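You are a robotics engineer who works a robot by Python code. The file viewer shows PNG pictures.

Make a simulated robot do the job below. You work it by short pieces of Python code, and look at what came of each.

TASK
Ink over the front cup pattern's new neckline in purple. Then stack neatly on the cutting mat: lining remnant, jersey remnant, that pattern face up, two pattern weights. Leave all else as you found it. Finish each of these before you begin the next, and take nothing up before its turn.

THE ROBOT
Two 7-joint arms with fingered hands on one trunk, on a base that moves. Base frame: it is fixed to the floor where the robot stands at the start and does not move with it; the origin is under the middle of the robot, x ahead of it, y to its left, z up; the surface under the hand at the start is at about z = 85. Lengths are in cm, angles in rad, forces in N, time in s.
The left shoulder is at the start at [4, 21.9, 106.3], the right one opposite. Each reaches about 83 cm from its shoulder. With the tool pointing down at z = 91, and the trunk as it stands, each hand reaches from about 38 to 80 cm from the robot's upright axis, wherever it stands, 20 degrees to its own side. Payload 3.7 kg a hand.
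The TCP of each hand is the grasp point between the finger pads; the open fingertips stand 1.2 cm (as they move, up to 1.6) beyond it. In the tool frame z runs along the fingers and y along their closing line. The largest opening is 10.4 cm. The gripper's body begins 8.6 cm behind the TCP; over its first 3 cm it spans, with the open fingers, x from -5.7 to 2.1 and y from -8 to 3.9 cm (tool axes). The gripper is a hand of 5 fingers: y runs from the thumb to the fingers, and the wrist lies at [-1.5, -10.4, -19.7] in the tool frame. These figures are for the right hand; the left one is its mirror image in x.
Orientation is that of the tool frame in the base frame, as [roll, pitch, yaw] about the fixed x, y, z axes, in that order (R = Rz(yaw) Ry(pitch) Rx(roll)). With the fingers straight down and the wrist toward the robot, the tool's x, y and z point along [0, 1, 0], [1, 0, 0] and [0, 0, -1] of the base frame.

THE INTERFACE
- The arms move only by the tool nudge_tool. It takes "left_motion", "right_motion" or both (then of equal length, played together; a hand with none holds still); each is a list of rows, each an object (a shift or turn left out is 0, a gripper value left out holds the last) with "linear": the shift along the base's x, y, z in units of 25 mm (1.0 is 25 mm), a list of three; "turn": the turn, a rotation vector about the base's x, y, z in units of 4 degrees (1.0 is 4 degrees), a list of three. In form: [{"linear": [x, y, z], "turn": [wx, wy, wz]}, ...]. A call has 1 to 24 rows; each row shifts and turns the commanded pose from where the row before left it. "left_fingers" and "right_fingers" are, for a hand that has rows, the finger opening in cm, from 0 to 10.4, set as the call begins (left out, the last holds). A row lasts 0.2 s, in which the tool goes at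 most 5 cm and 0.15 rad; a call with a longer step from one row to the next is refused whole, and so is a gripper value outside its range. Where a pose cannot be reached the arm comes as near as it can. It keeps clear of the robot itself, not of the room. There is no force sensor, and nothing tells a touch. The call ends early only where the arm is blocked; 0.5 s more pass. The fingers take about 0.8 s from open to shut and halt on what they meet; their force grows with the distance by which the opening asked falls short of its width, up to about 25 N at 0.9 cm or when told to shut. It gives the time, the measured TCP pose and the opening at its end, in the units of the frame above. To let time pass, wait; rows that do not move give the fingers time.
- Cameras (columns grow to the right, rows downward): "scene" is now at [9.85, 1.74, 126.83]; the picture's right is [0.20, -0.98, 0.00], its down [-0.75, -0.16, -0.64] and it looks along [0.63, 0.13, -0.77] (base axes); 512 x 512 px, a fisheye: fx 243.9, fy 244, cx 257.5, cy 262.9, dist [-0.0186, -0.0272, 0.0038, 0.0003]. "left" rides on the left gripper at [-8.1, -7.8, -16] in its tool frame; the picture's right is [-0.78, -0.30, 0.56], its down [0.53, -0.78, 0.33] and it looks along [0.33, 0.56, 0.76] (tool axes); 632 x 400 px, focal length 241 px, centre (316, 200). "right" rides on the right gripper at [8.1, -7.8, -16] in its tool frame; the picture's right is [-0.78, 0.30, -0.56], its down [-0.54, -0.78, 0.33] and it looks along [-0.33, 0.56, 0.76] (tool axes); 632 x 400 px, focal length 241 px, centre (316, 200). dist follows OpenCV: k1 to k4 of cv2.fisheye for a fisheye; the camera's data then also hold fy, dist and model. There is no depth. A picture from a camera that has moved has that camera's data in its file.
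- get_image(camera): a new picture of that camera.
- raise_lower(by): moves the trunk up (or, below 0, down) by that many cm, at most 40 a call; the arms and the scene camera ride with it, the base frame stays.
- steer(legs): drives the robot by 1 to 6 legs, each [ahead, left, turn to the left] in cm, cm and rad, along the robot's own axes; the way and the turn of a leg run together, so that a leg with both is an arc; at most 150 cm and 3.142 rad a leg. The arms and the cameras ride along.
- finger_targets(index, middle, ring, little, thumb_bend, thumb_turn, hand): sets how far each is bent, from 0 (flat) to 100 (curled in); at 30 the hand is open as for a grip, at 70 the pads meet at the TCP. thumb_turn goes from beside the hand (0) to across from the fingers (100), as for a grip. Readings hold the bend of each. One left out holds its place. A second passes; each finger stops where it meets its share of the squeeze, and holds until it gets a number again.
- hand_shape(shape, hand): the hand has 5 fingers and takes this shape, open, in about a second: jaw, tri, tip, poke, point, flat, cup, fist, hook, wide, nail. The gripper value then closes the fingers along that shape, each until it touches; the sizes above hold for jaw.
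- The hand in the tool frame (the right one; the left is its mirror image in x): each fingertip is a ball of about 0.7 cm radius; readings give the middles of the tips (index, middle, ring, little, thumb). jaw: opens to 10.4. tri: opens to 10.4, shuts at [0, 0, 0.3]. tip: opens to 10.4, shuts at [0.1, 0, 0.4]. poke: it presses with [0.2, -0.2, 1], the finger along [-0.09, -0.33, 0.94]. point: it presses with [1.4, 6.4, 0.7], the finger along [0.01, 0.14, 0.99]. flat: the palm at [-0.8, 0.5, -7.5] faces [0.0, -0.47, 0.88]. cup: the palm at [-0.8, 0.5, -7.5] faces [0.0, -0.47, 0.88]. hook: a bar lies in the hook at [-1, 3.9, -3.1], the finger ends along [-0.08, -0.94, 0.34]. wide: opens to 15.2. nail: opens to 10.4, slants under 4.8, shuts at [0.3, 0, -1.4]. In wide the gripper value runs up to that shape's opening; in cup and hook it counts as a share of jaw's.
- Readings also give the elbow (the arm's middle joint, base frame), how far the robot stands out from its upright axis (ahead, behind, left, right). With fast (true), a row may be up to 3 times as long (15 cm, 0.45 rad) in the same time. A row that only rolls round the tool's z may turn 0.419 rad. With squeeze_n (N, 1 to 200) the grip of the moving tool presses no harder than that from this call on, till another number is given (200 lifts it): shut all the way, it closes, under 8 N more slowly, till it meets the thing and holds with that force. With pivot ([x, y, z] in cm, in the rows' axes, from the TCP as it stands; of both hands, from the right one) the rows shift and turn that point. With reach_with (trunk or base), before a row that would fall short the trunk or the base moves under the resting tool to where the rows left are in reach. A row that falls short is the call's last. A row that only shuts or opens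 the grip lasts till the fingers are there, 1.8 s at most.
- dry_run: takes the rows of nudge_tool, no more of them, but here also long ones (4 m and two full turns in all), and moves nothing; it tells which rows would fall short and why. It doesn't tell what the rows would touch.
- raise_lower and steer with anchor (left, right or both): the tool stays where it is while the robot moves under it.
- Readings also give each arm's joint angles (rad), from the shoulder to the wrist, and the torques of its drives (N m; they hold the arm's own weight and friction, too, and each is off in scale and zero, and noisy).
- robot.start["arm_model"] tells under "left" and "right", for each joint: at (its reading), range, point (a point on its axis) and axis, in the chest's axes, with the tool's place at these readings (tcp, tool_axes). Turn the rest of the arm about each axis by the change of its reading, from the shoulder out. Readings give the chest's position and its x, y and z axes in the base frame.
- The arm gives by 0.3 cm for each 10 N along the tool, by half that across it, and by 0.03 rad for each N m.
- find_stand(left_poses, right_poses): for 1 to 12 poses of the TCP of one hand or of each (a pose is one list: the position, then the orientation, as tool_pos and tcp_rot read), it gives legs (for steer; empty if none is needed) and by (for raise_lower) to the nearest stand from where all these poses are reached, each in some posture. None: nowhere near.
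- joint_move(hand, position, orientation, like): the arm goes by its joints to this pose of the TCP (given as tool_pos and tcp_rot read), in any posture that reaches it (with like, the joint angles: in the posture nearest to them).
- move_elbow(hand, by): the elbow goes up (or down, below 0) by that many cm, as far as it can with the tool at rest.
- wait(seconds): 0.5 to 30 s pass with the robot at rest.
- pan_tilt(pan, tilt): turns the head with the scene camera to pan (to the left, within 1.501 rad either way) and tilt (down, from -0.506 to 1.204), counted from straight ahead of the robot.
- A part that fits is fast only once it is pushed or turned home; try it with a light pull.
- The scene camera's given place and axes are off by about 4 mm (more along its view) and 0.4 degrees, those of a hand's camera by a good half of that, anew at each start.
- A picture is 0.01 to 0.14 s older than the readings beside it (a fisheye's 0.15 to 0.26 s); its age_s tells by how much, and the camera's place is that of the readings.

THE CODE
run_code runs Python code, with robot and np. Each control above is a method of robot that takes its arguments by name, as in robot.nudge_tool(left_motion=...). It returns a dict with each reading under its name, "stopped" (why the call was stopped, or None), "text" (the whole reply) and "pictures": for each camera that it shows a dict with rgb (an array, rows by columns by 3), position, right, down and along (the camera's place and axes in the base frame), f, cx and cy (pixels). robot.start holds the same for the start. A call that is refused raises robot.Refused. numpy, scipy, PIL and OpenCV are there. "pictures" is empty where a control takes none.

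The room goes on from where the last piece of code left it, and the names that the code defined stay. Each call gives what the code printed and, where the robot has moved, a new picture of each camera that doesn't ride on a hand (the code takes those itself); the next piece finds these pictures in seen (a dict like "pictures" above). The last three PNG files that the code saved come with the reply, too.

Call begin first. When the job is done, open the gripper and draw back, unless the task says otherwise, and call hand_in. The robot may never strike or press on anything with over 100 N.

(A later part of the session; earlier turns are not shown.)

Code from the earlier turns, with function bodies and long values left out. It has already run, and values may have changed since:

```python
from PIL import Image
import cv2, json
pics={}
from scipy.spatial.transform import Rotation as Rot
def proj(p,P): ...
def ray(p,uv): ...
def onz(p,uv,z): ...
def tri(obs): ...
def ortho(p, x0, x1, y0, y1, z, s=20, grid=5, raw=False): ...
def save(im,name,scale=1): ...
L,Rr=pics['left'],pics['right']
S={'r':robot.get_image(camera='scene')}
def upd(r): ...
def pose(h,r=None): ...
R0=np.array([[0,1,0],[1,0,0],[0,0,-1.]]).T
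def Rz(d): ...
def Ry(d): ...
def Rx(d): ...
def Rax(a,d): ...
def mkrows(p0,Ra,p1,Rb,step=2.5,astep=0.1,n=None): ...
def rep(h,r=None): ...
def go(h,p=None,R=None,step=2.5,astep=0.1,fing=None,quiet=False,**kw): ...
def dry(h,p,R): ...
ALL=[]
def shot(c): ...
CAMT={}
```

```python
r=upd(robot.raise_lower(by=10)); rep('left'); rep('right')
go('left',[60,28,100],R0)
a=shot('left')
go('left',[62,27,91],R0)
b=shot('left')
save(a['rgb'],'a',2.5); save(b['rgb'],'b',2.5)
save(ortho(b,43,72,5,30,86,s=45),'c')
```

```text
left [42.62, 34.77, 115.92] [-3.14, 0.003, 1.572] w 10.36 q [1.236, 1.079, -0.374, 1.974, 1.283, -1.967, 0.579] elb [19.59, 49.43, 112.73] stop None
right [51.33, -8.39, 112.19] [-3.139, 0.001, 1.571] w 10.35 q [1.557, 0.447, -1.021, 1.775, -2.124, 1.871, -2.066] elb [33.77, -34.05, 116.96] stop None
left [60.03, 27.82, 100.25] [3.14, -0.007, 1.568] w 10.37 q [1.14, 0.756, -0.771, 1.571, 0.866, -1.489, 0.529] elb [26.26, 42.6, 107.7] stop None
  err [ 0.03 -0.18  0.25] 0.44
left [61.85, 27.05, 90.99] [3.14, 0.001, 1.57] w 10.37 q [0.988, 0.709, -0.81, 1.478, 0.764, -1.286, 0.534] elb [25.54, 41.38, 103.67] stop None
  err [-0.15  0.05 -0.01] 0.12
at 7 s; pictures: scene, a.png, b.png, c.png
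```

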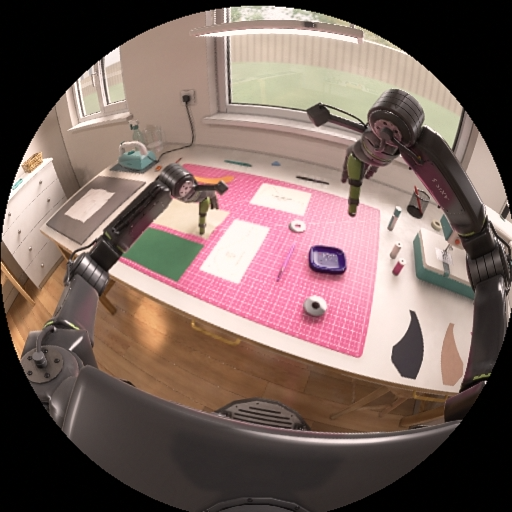

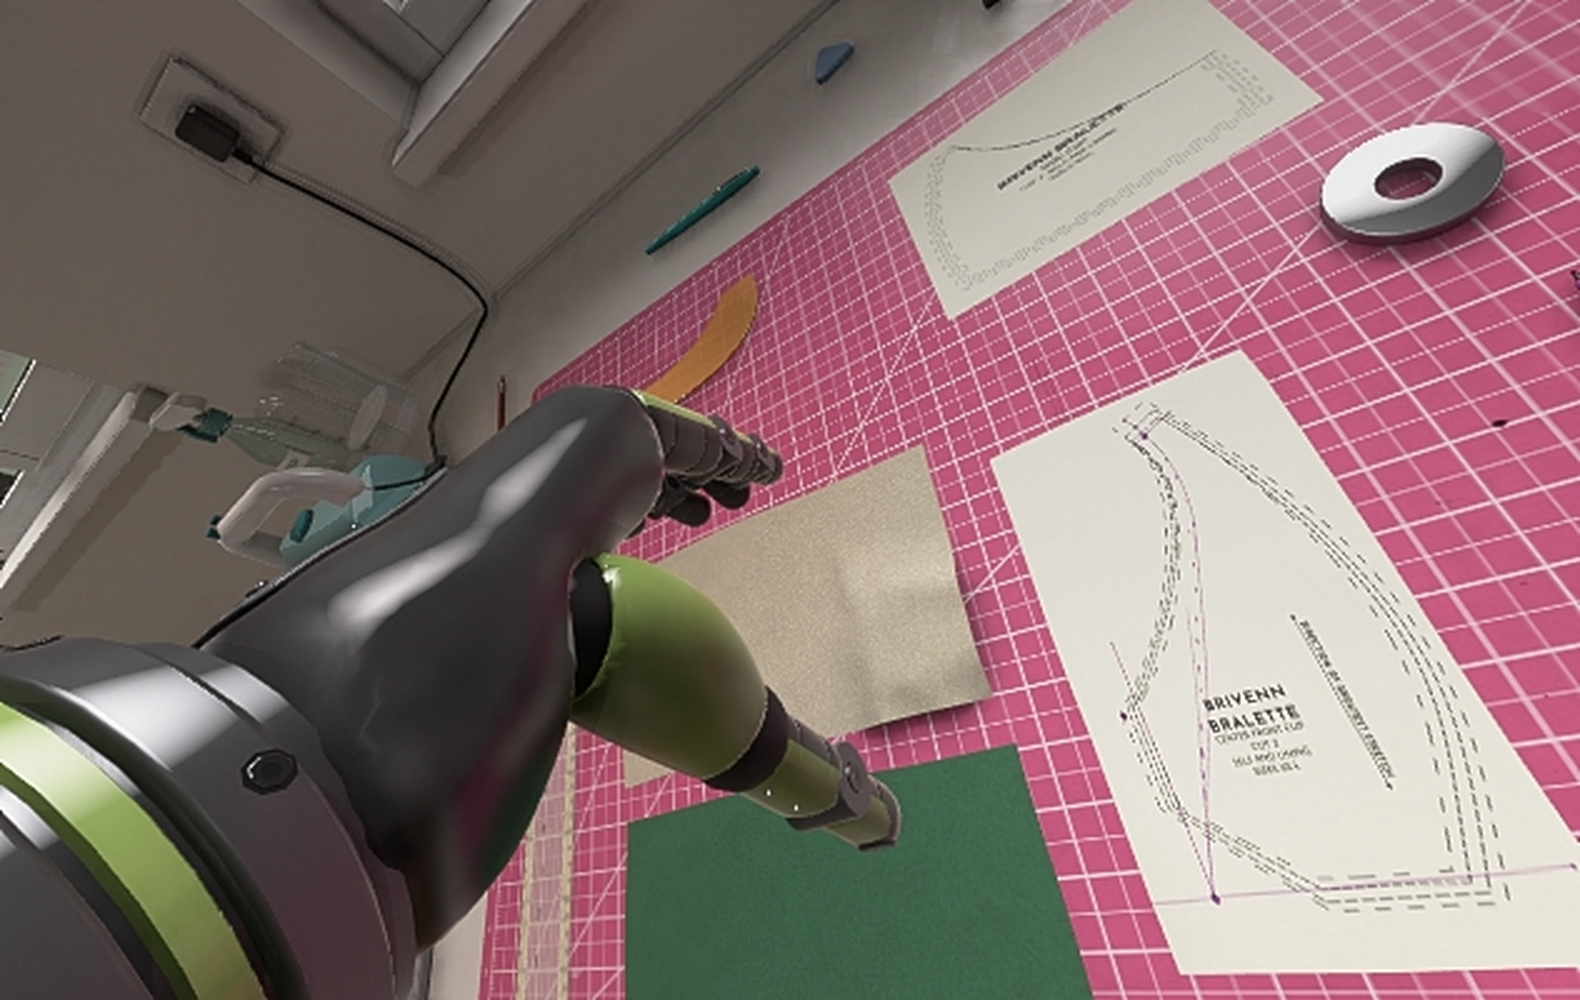

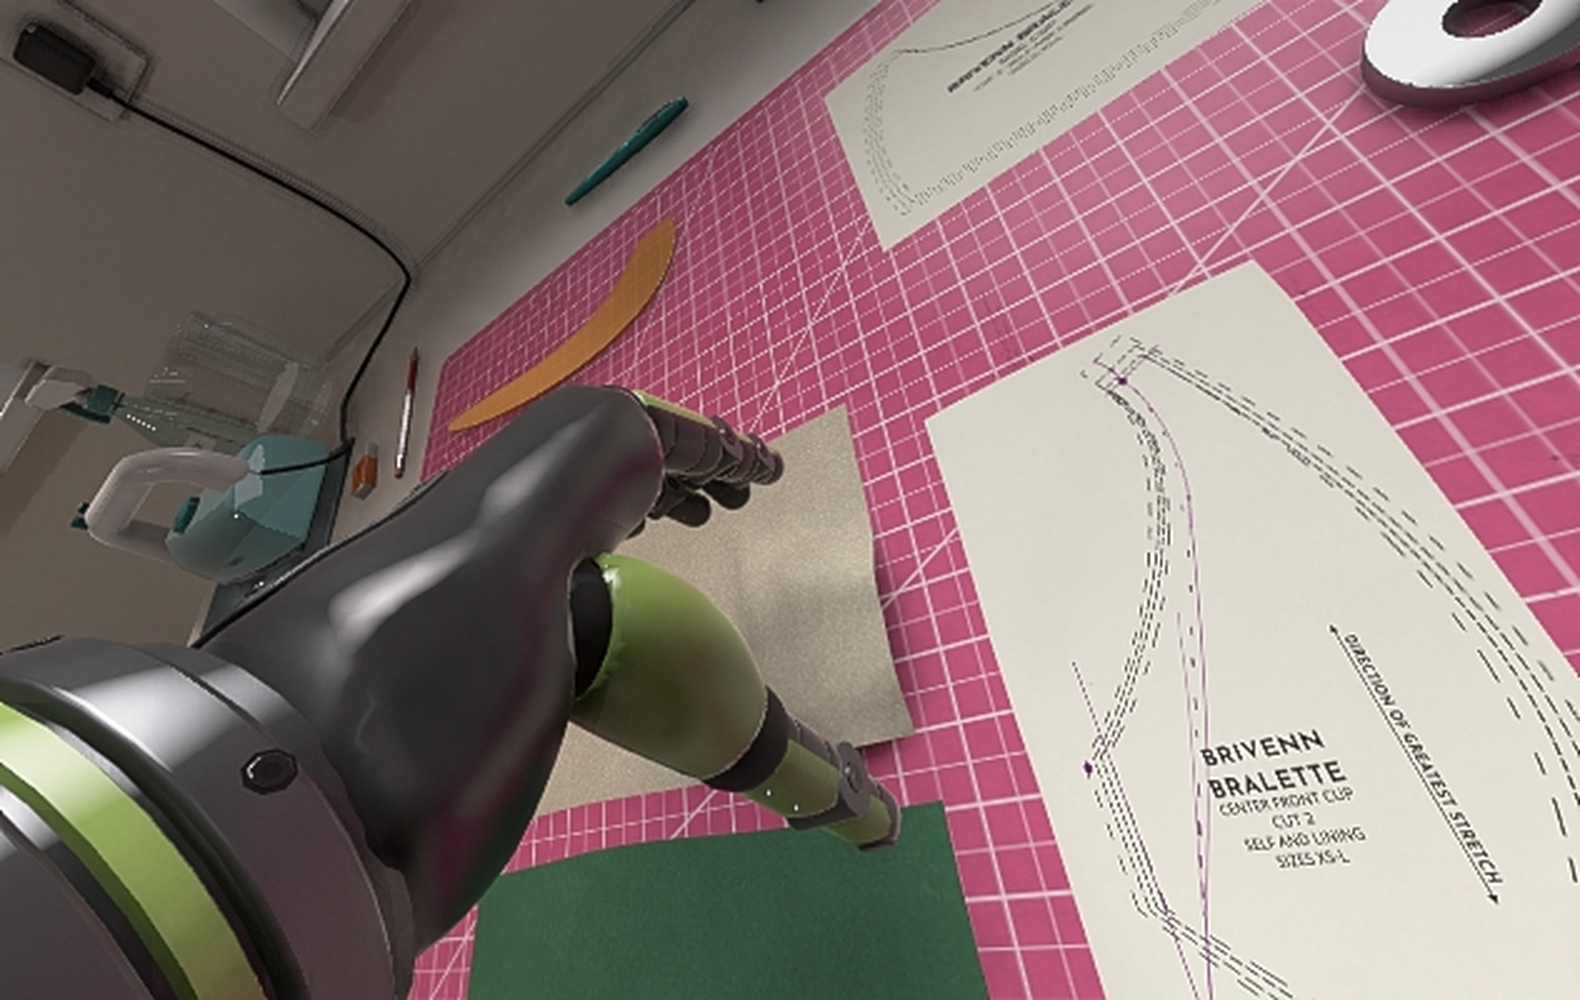

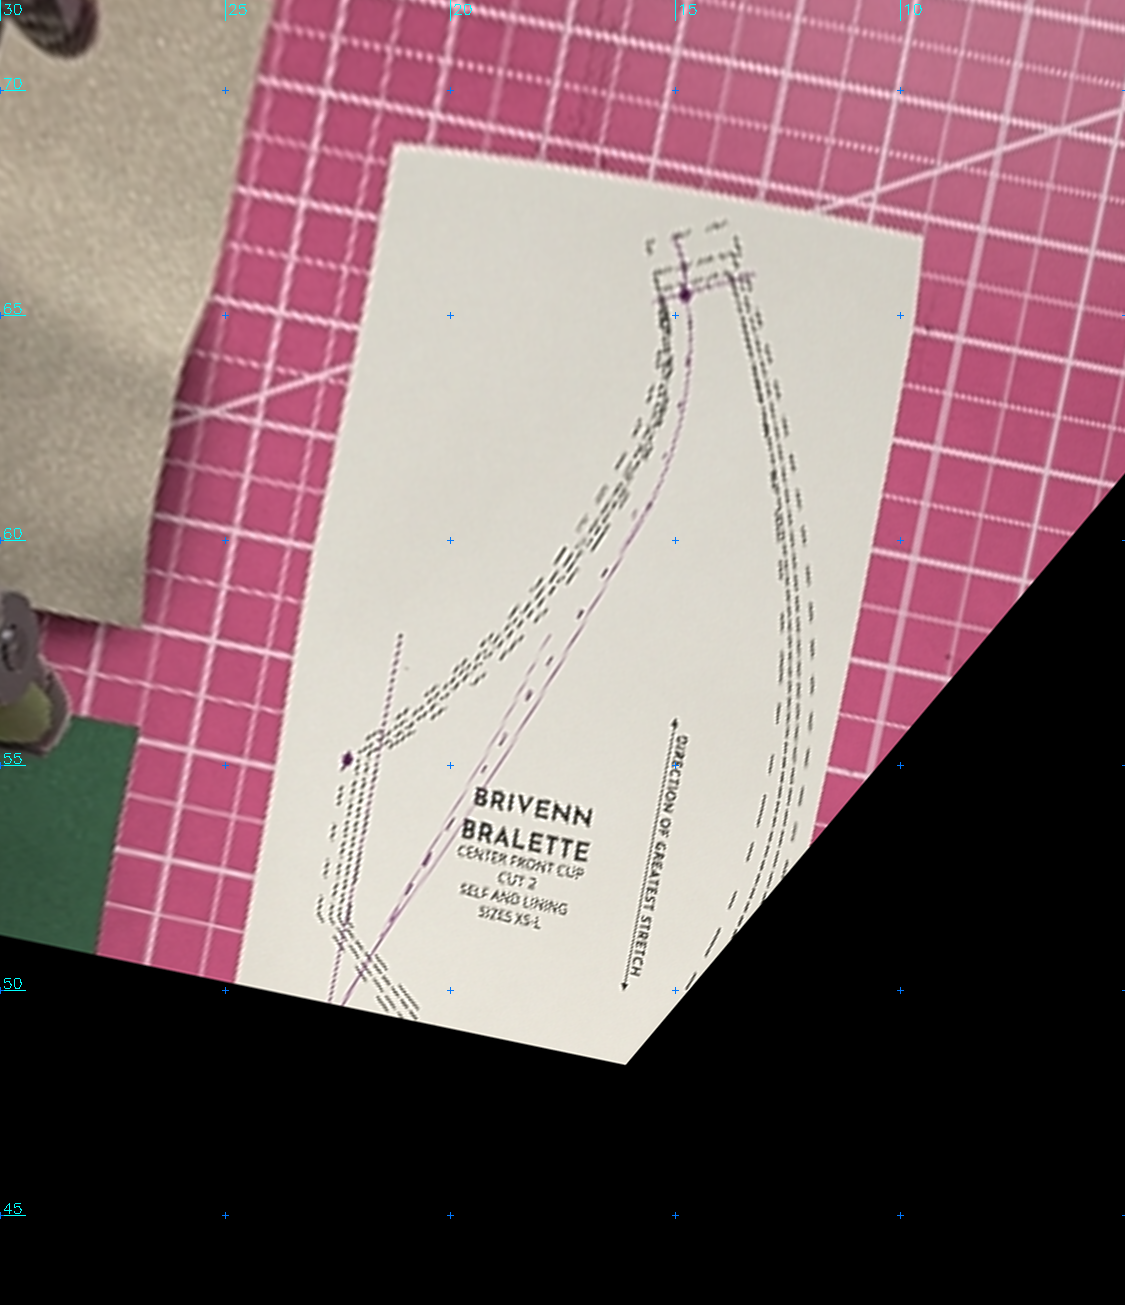

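```python
go('left',[55,28,90.5],R0)
c1=shot('left')
save(ortho(c1,43,71,8,28,86,s=50),'a')
go('left',[60,43,90.5],R0)
c2=shot('left')
save(c2['rgb'],'b',2.5)
go('left',[66,46,90.5],R0)
c3=shot('left')
save(c3['rgb'],'c',2.5)
```

```text
left [54.97, 27.98, 90.55] [-3.142, 0.003, 1.572] w 10.37 q [0.84, 0.878, -0.761, 1.787, 0.777, -1.328, 0.661] elb [21.02, 45.54, 103.2] stop None
  err [-0.03 -0.02  0.05] 0.19
left [60.35, 43.17, 90.43] [-3.138, 0.005, 1.571] w 10.37 q [0.915, 0.93, -0.674, 1.283, 1.021, -1.131, 0.145] elb [20.87, 46.87, 105.43] stop None
  err [ 0.35  0.17 -0.07] 0.35
left [65.86, 46.01, 90.67] [3.139, -0.002, 1.571] w 10.37 q [1.117, 0.745, -0.689, 0.836, 1.018, -1.084, -0.122] elb [26.38, 42.27, 107.26] stop None
  err [-0.14  0.01  0.17] 0.19
at 11 s; pictures: scene, a.png, b.png, c.png
```

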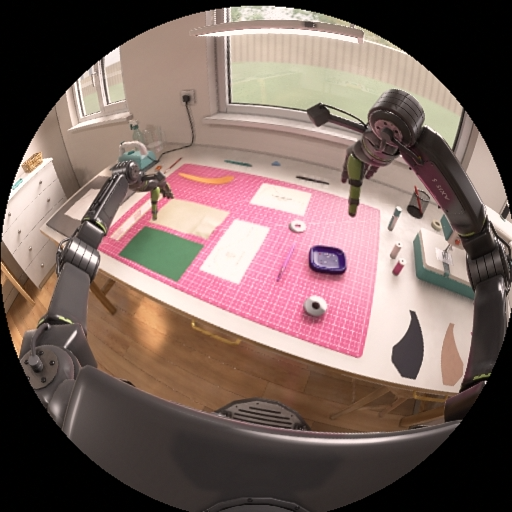

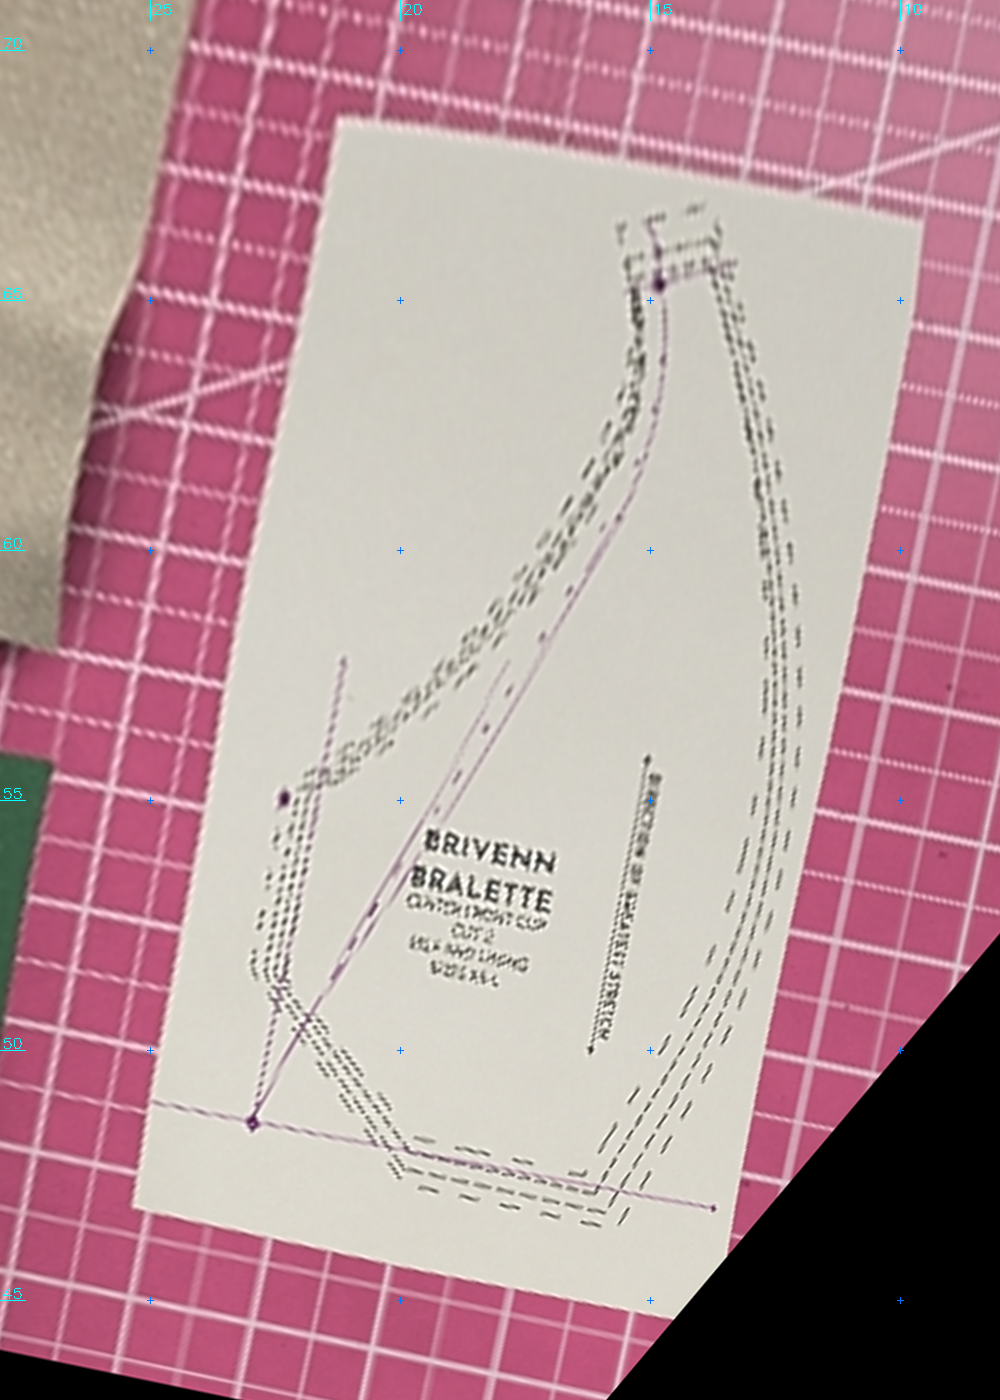

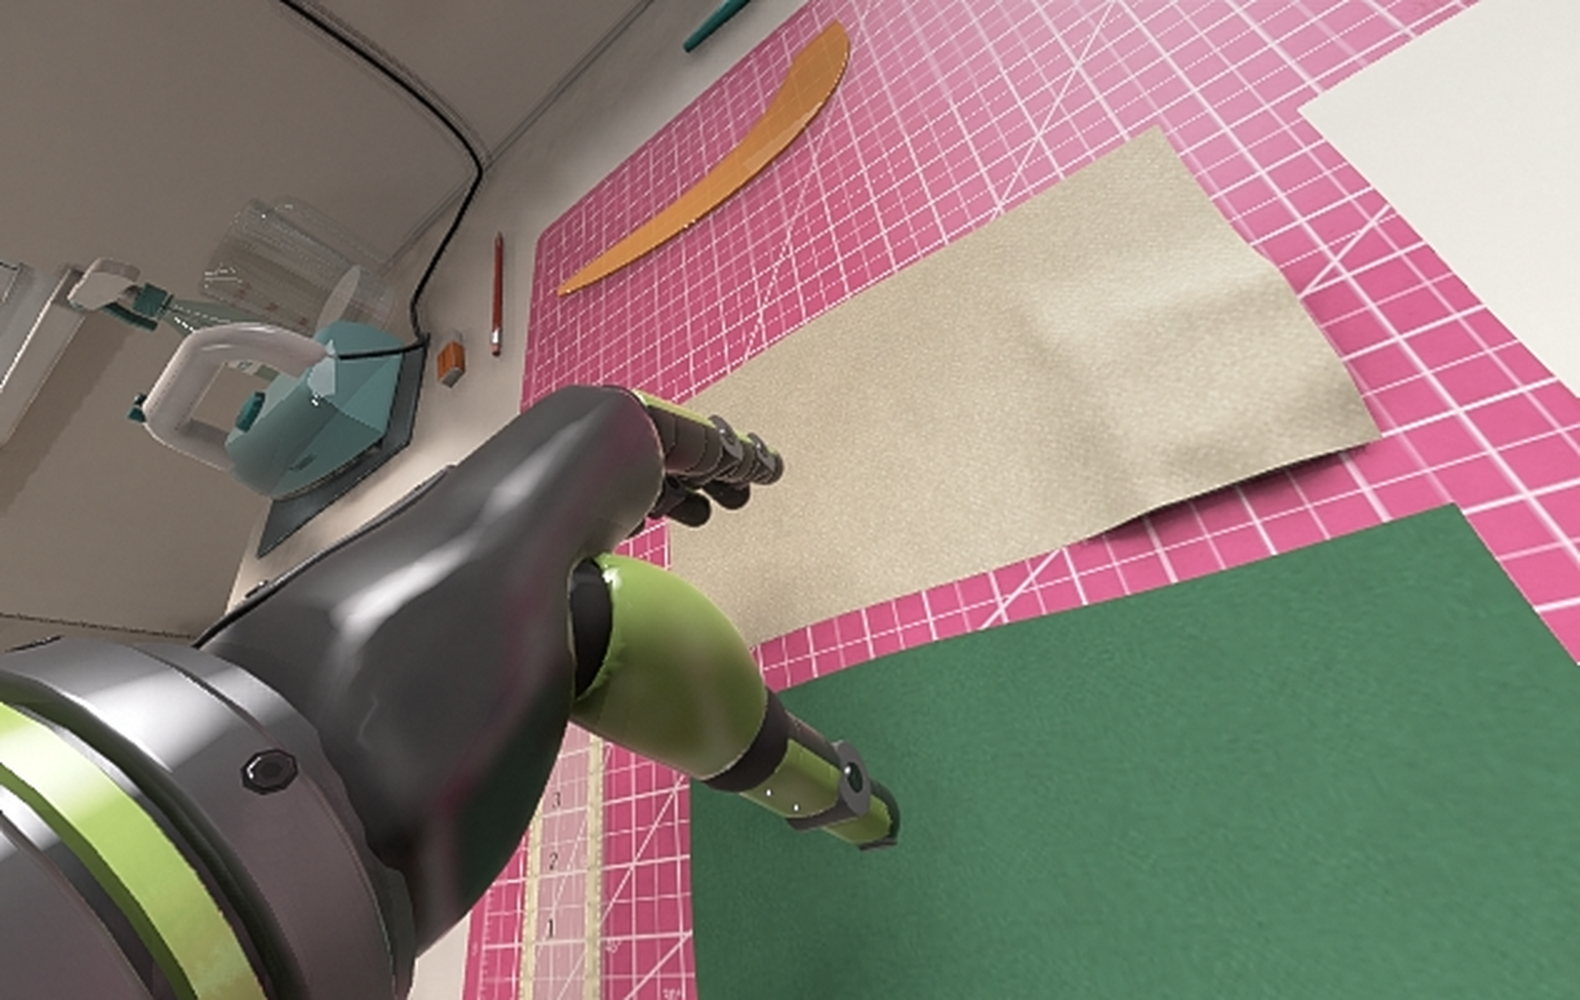

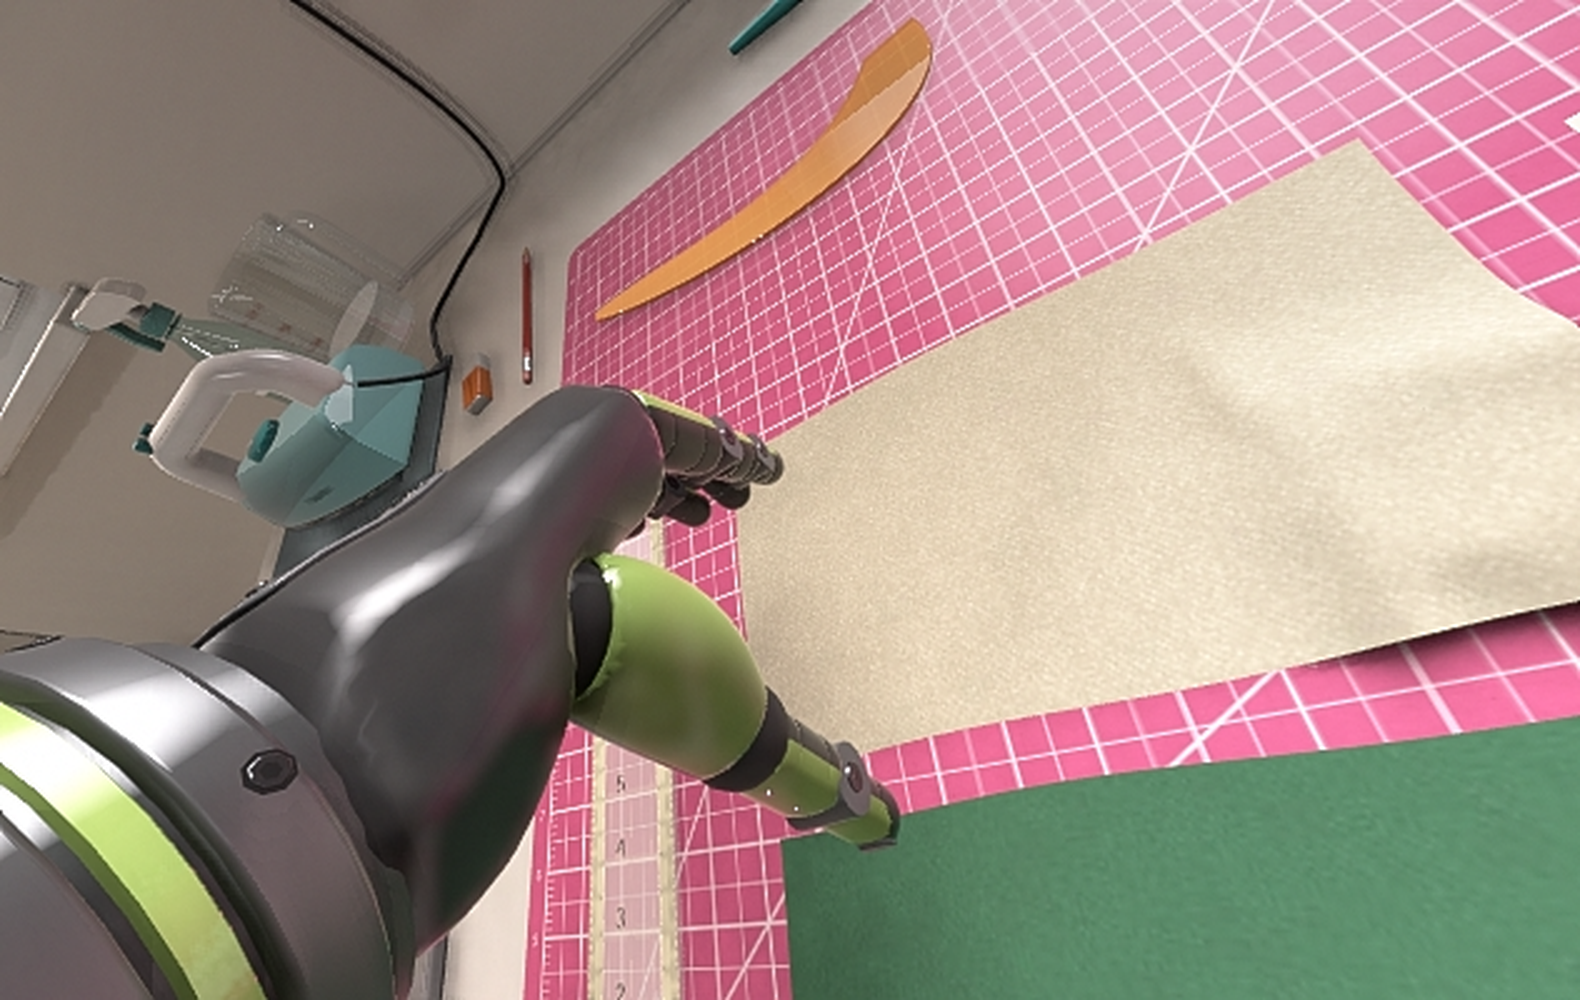

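```python
Rt=Rx(-22)@R0   # camera (on the -y side) goes lower
print(Rt@CAMT['left'][0])
if (Rt@CAMT['left'][0])[2]>15.8: Rt=Rx(22)@R0
print(Rt@CAMT['left'][0])
print(dry('left',[63,51,90],Rt))
go('left',[63,51,90],Rt)
c4=shot('left')
save(c4['rgb'][:,316:],'a',4)
go('left',[60,50,104],R0)
go('left',[55,60,104],Rz(35)@R0)
c5=shot('left')
save(c5['rgb'],'b',2.5)
```

```text
[-7.86495073 -1.58278467 17.72697218]
[ -7.86495073 -13.45274962  11.65222201]
every row is in reach
left fingertips at the last pose, as now bent (base frame): [[68.7, 50.5, 89.3], [68.8, 52.2, 89.9], [68.9, 53.6, 90.9], [68.6, 54.3, 93.2], [57.0, 51.1, 89.6]]
left [62.96, 50.87, 89.77] [3.137, -0.386, 1.574] w 10.37 q [1.04, 0.888, -0.853, 1.121, 0.73, -1.052, 0.054] elb [22.61, 45.53, 106.67] stop None
  err [-0.04 -0.13 -0.23] 0.28
left [60.1, 49.97, 104.13] [-3.141, 0.003, 1.569] w 10.37 q [1.265, 0.949, -0.653, 1.061, 1.107, -1.391, -0.093] elb [23.06, 47.37, 111.82] stop None
  err [ 0.1  -0.03  0.13] 0.2
left [55.01, 60.15, 103.74] [-3.134, -0.002, 2.182] w 10.37 q [1.243, 1.108, -0.709, 1.124, 0.883, -1.422, 0.433] elb [18.97, 49.89, 112.46] stop None
  err [ 0.01  0.15 -0.26] 0.45
at 16 s; pictures: scene, a.png, b.png
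```

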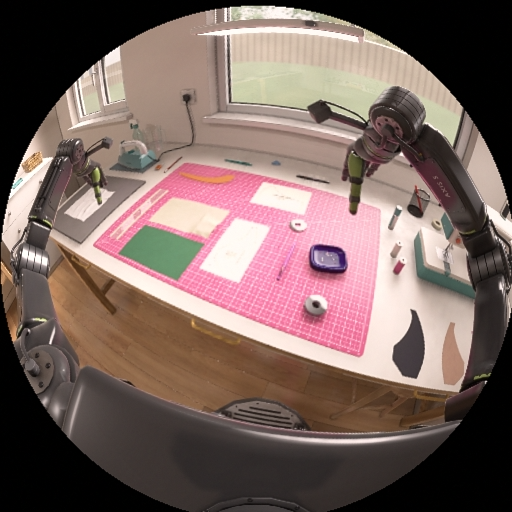

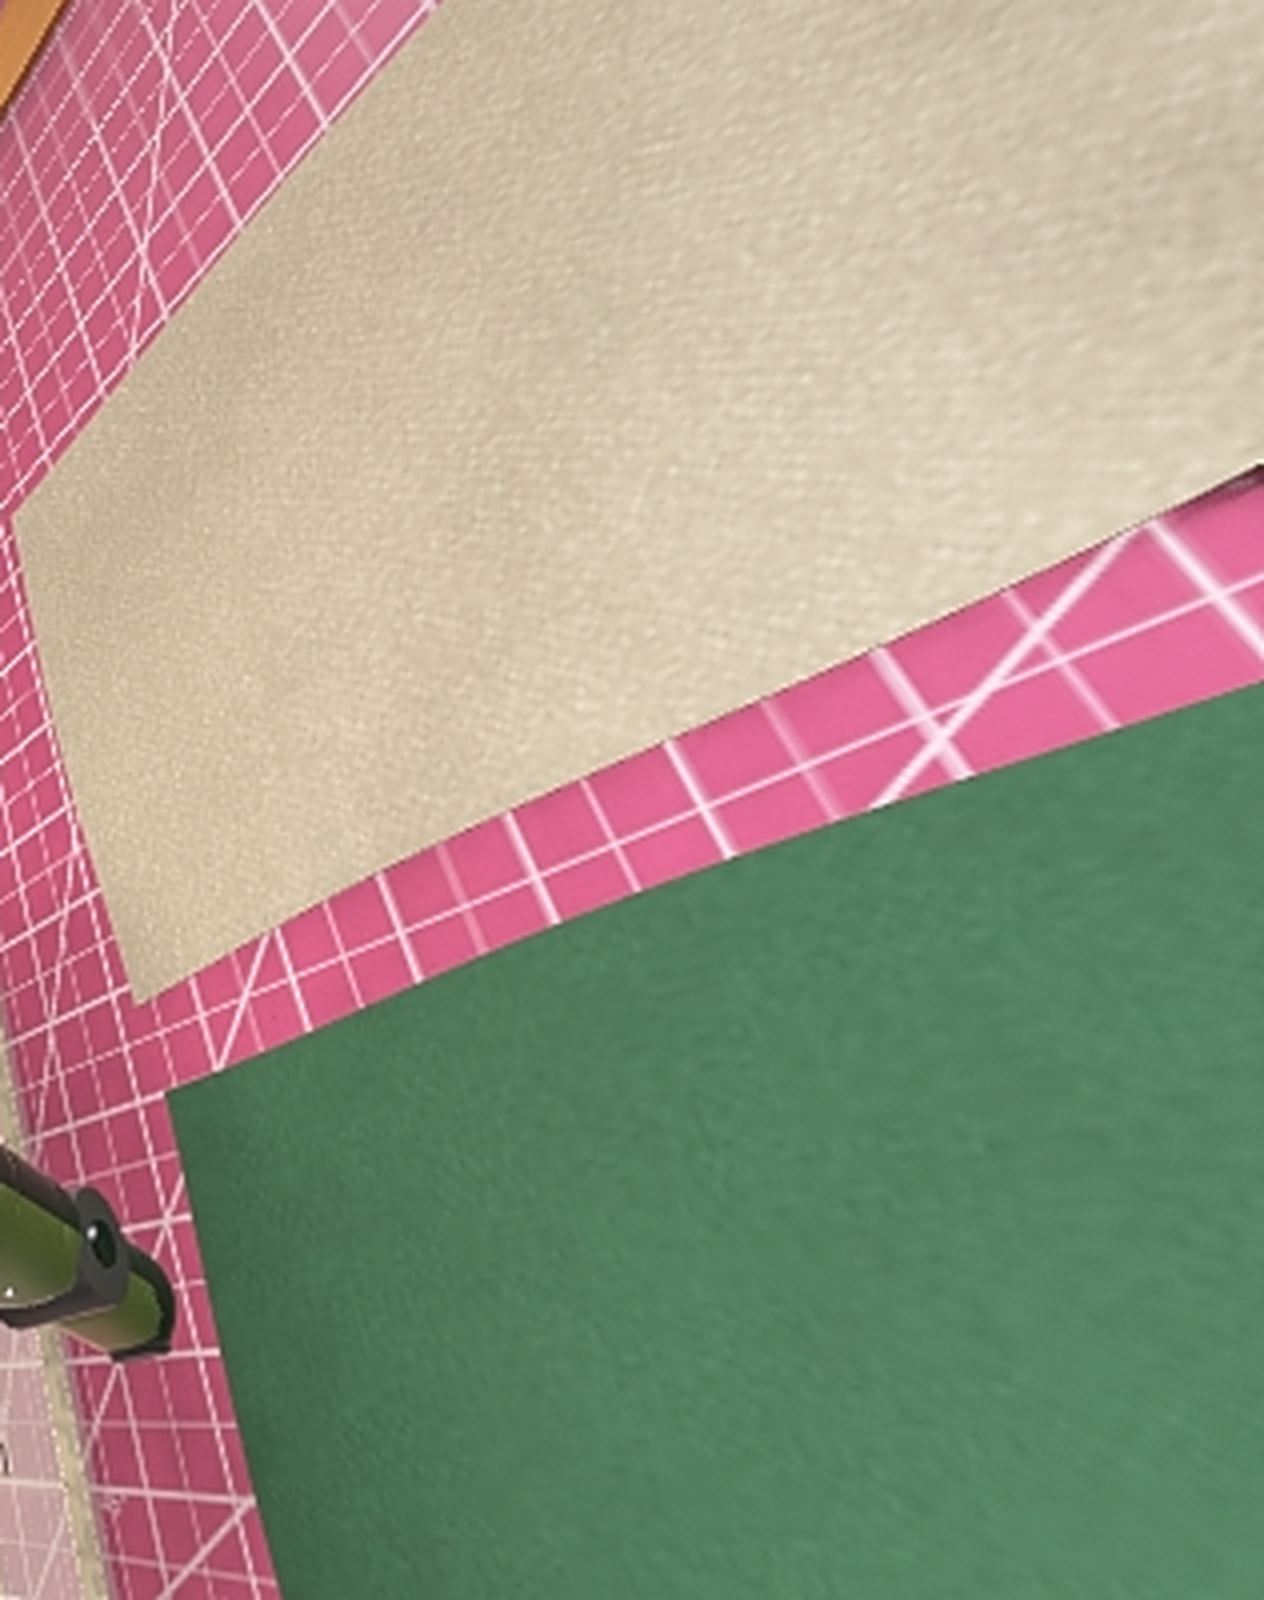

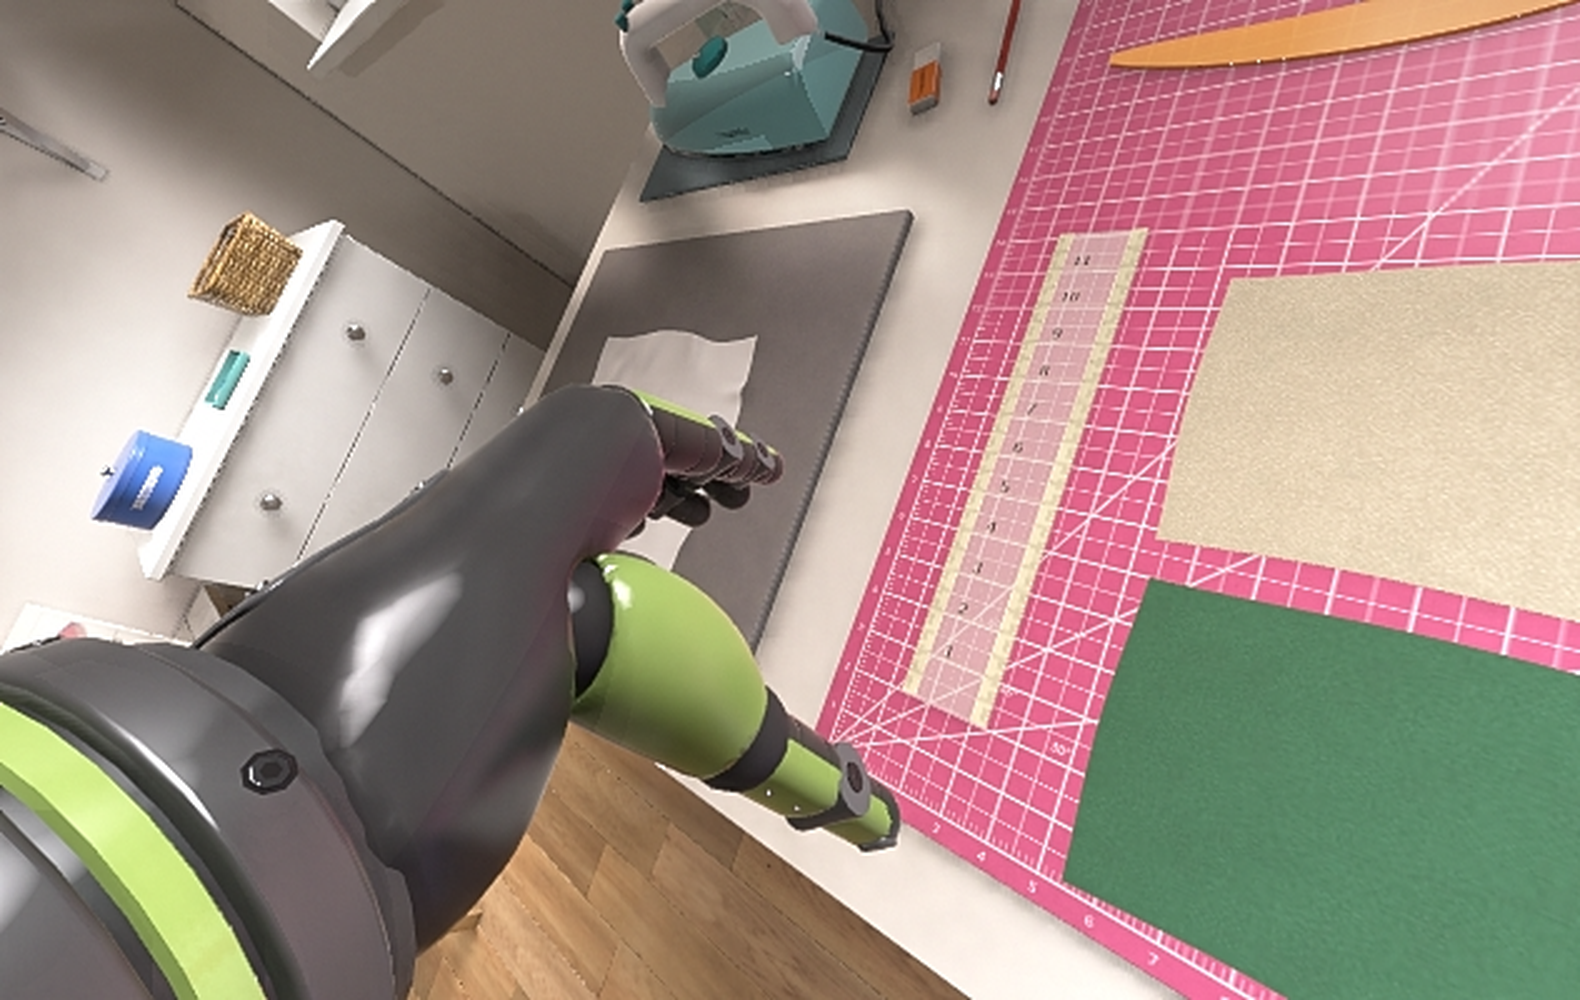

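```python
go('left',[50,42,104],R0)
go('right',[62,-8,100],R0)
d1=shot('right')
go('right',[60,-3,93],R0)
d2=shot('right')
save(d2['rgb'],'a',2.5)
go('right',[60,-3,98],R0)
go('right',[70,0,96],Ry(-20)@R0)
go('right',[80,3,92],Ry(-20)@R0)
d3=shot('right')
save(ortho(d3,72,97,-8,22,86,s=40),'b')
go('right',[60,-8,102],R0)
go('right',[43,-14,95],R0)
d4=shot('right')
save(d4['rgb'],'c',2.5)
```

```text
left [49.87, 42.02, 104.04] [3.133, -0.004, 1.568] w 10.37 q [1.018, 1.279, -0.635, 1.768, 1.246, -1.382, 0.365] elb [13.81, 51.64, 112.14] stop None
  err [-0.13  0.02  0.04] 0.57
right [61.65, -8.24, 100.05] [-3.139, 0.001, 1.573] w 10.36 q [1.436, 0.398, -1.229, 1.431, -2.269, 1.463, -2.197] elb [33.78, -32.4, 112.43] stop None
  err [-0.35 -0.24  0.05] 0.2
right [60.18, -2.9, 93.02] [3.139, 0.002, 1.574] w 10.36 q [1.335, 0.304, -1.323, 1.435, -2.393, 1.401, -2.047] elb [34.18, -29.46, 109.45] stop None
  err [0.18 0.1  0.02] 0.26
right [59.89, -3.21, 98.08] [3.141, 0.0, 1.561] w 10.36 q [1.401, 0.3, -1.262, 1.447, -2.342, 1.491, -2.079] elb [34.28, -29.61, 111.63] stop None
  err [-0.11 -0.21  0.08] 0.56
right [70.28, 0.14, 96.01] [2.795, 0.001, 1.577] w 10.36 q [1.417, 0.155, -1.485, 1.133, -2.641, 1.066, -1.923] elb [35.52, -24.68, 111.43] stop None
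  err [0.28 0.14 0.01] 0.39
right [77.34, 1.9, 93.08] [2.793, -0.002, 1.571] w 10.36 q [1.426, -0.291, -1.48, 0.164, -2.409, 0.625, -2.29] elb [33.49, -11.06, 112.04] stop None
  err [-2.66 -1.1   1.08] 0.12
right [59.46, -7.85, 102.08] [3.136, 0.003, 1.568] w 10.36 q [1.67, 0.457, -1.525, 1.531, -2.066, 1.36, -2.025] elb [33.18, -34.19, 118.91] stop None
  err [-0.54  0.15  0.08] 0.4
right [42.97, -13.89, 94.9] [-3.141, -0.003, 1.57] w 10.36 q [1.548, 0.848, -1.599, 2.281, -2.253, 1.468, -1.662] elb [26.57, -44.57, 115.53] stop None
  err [-0.03  0.11 -0.1 ] 0.18
at 30 s; pictures: scene, a.png, b.png, c.png
```

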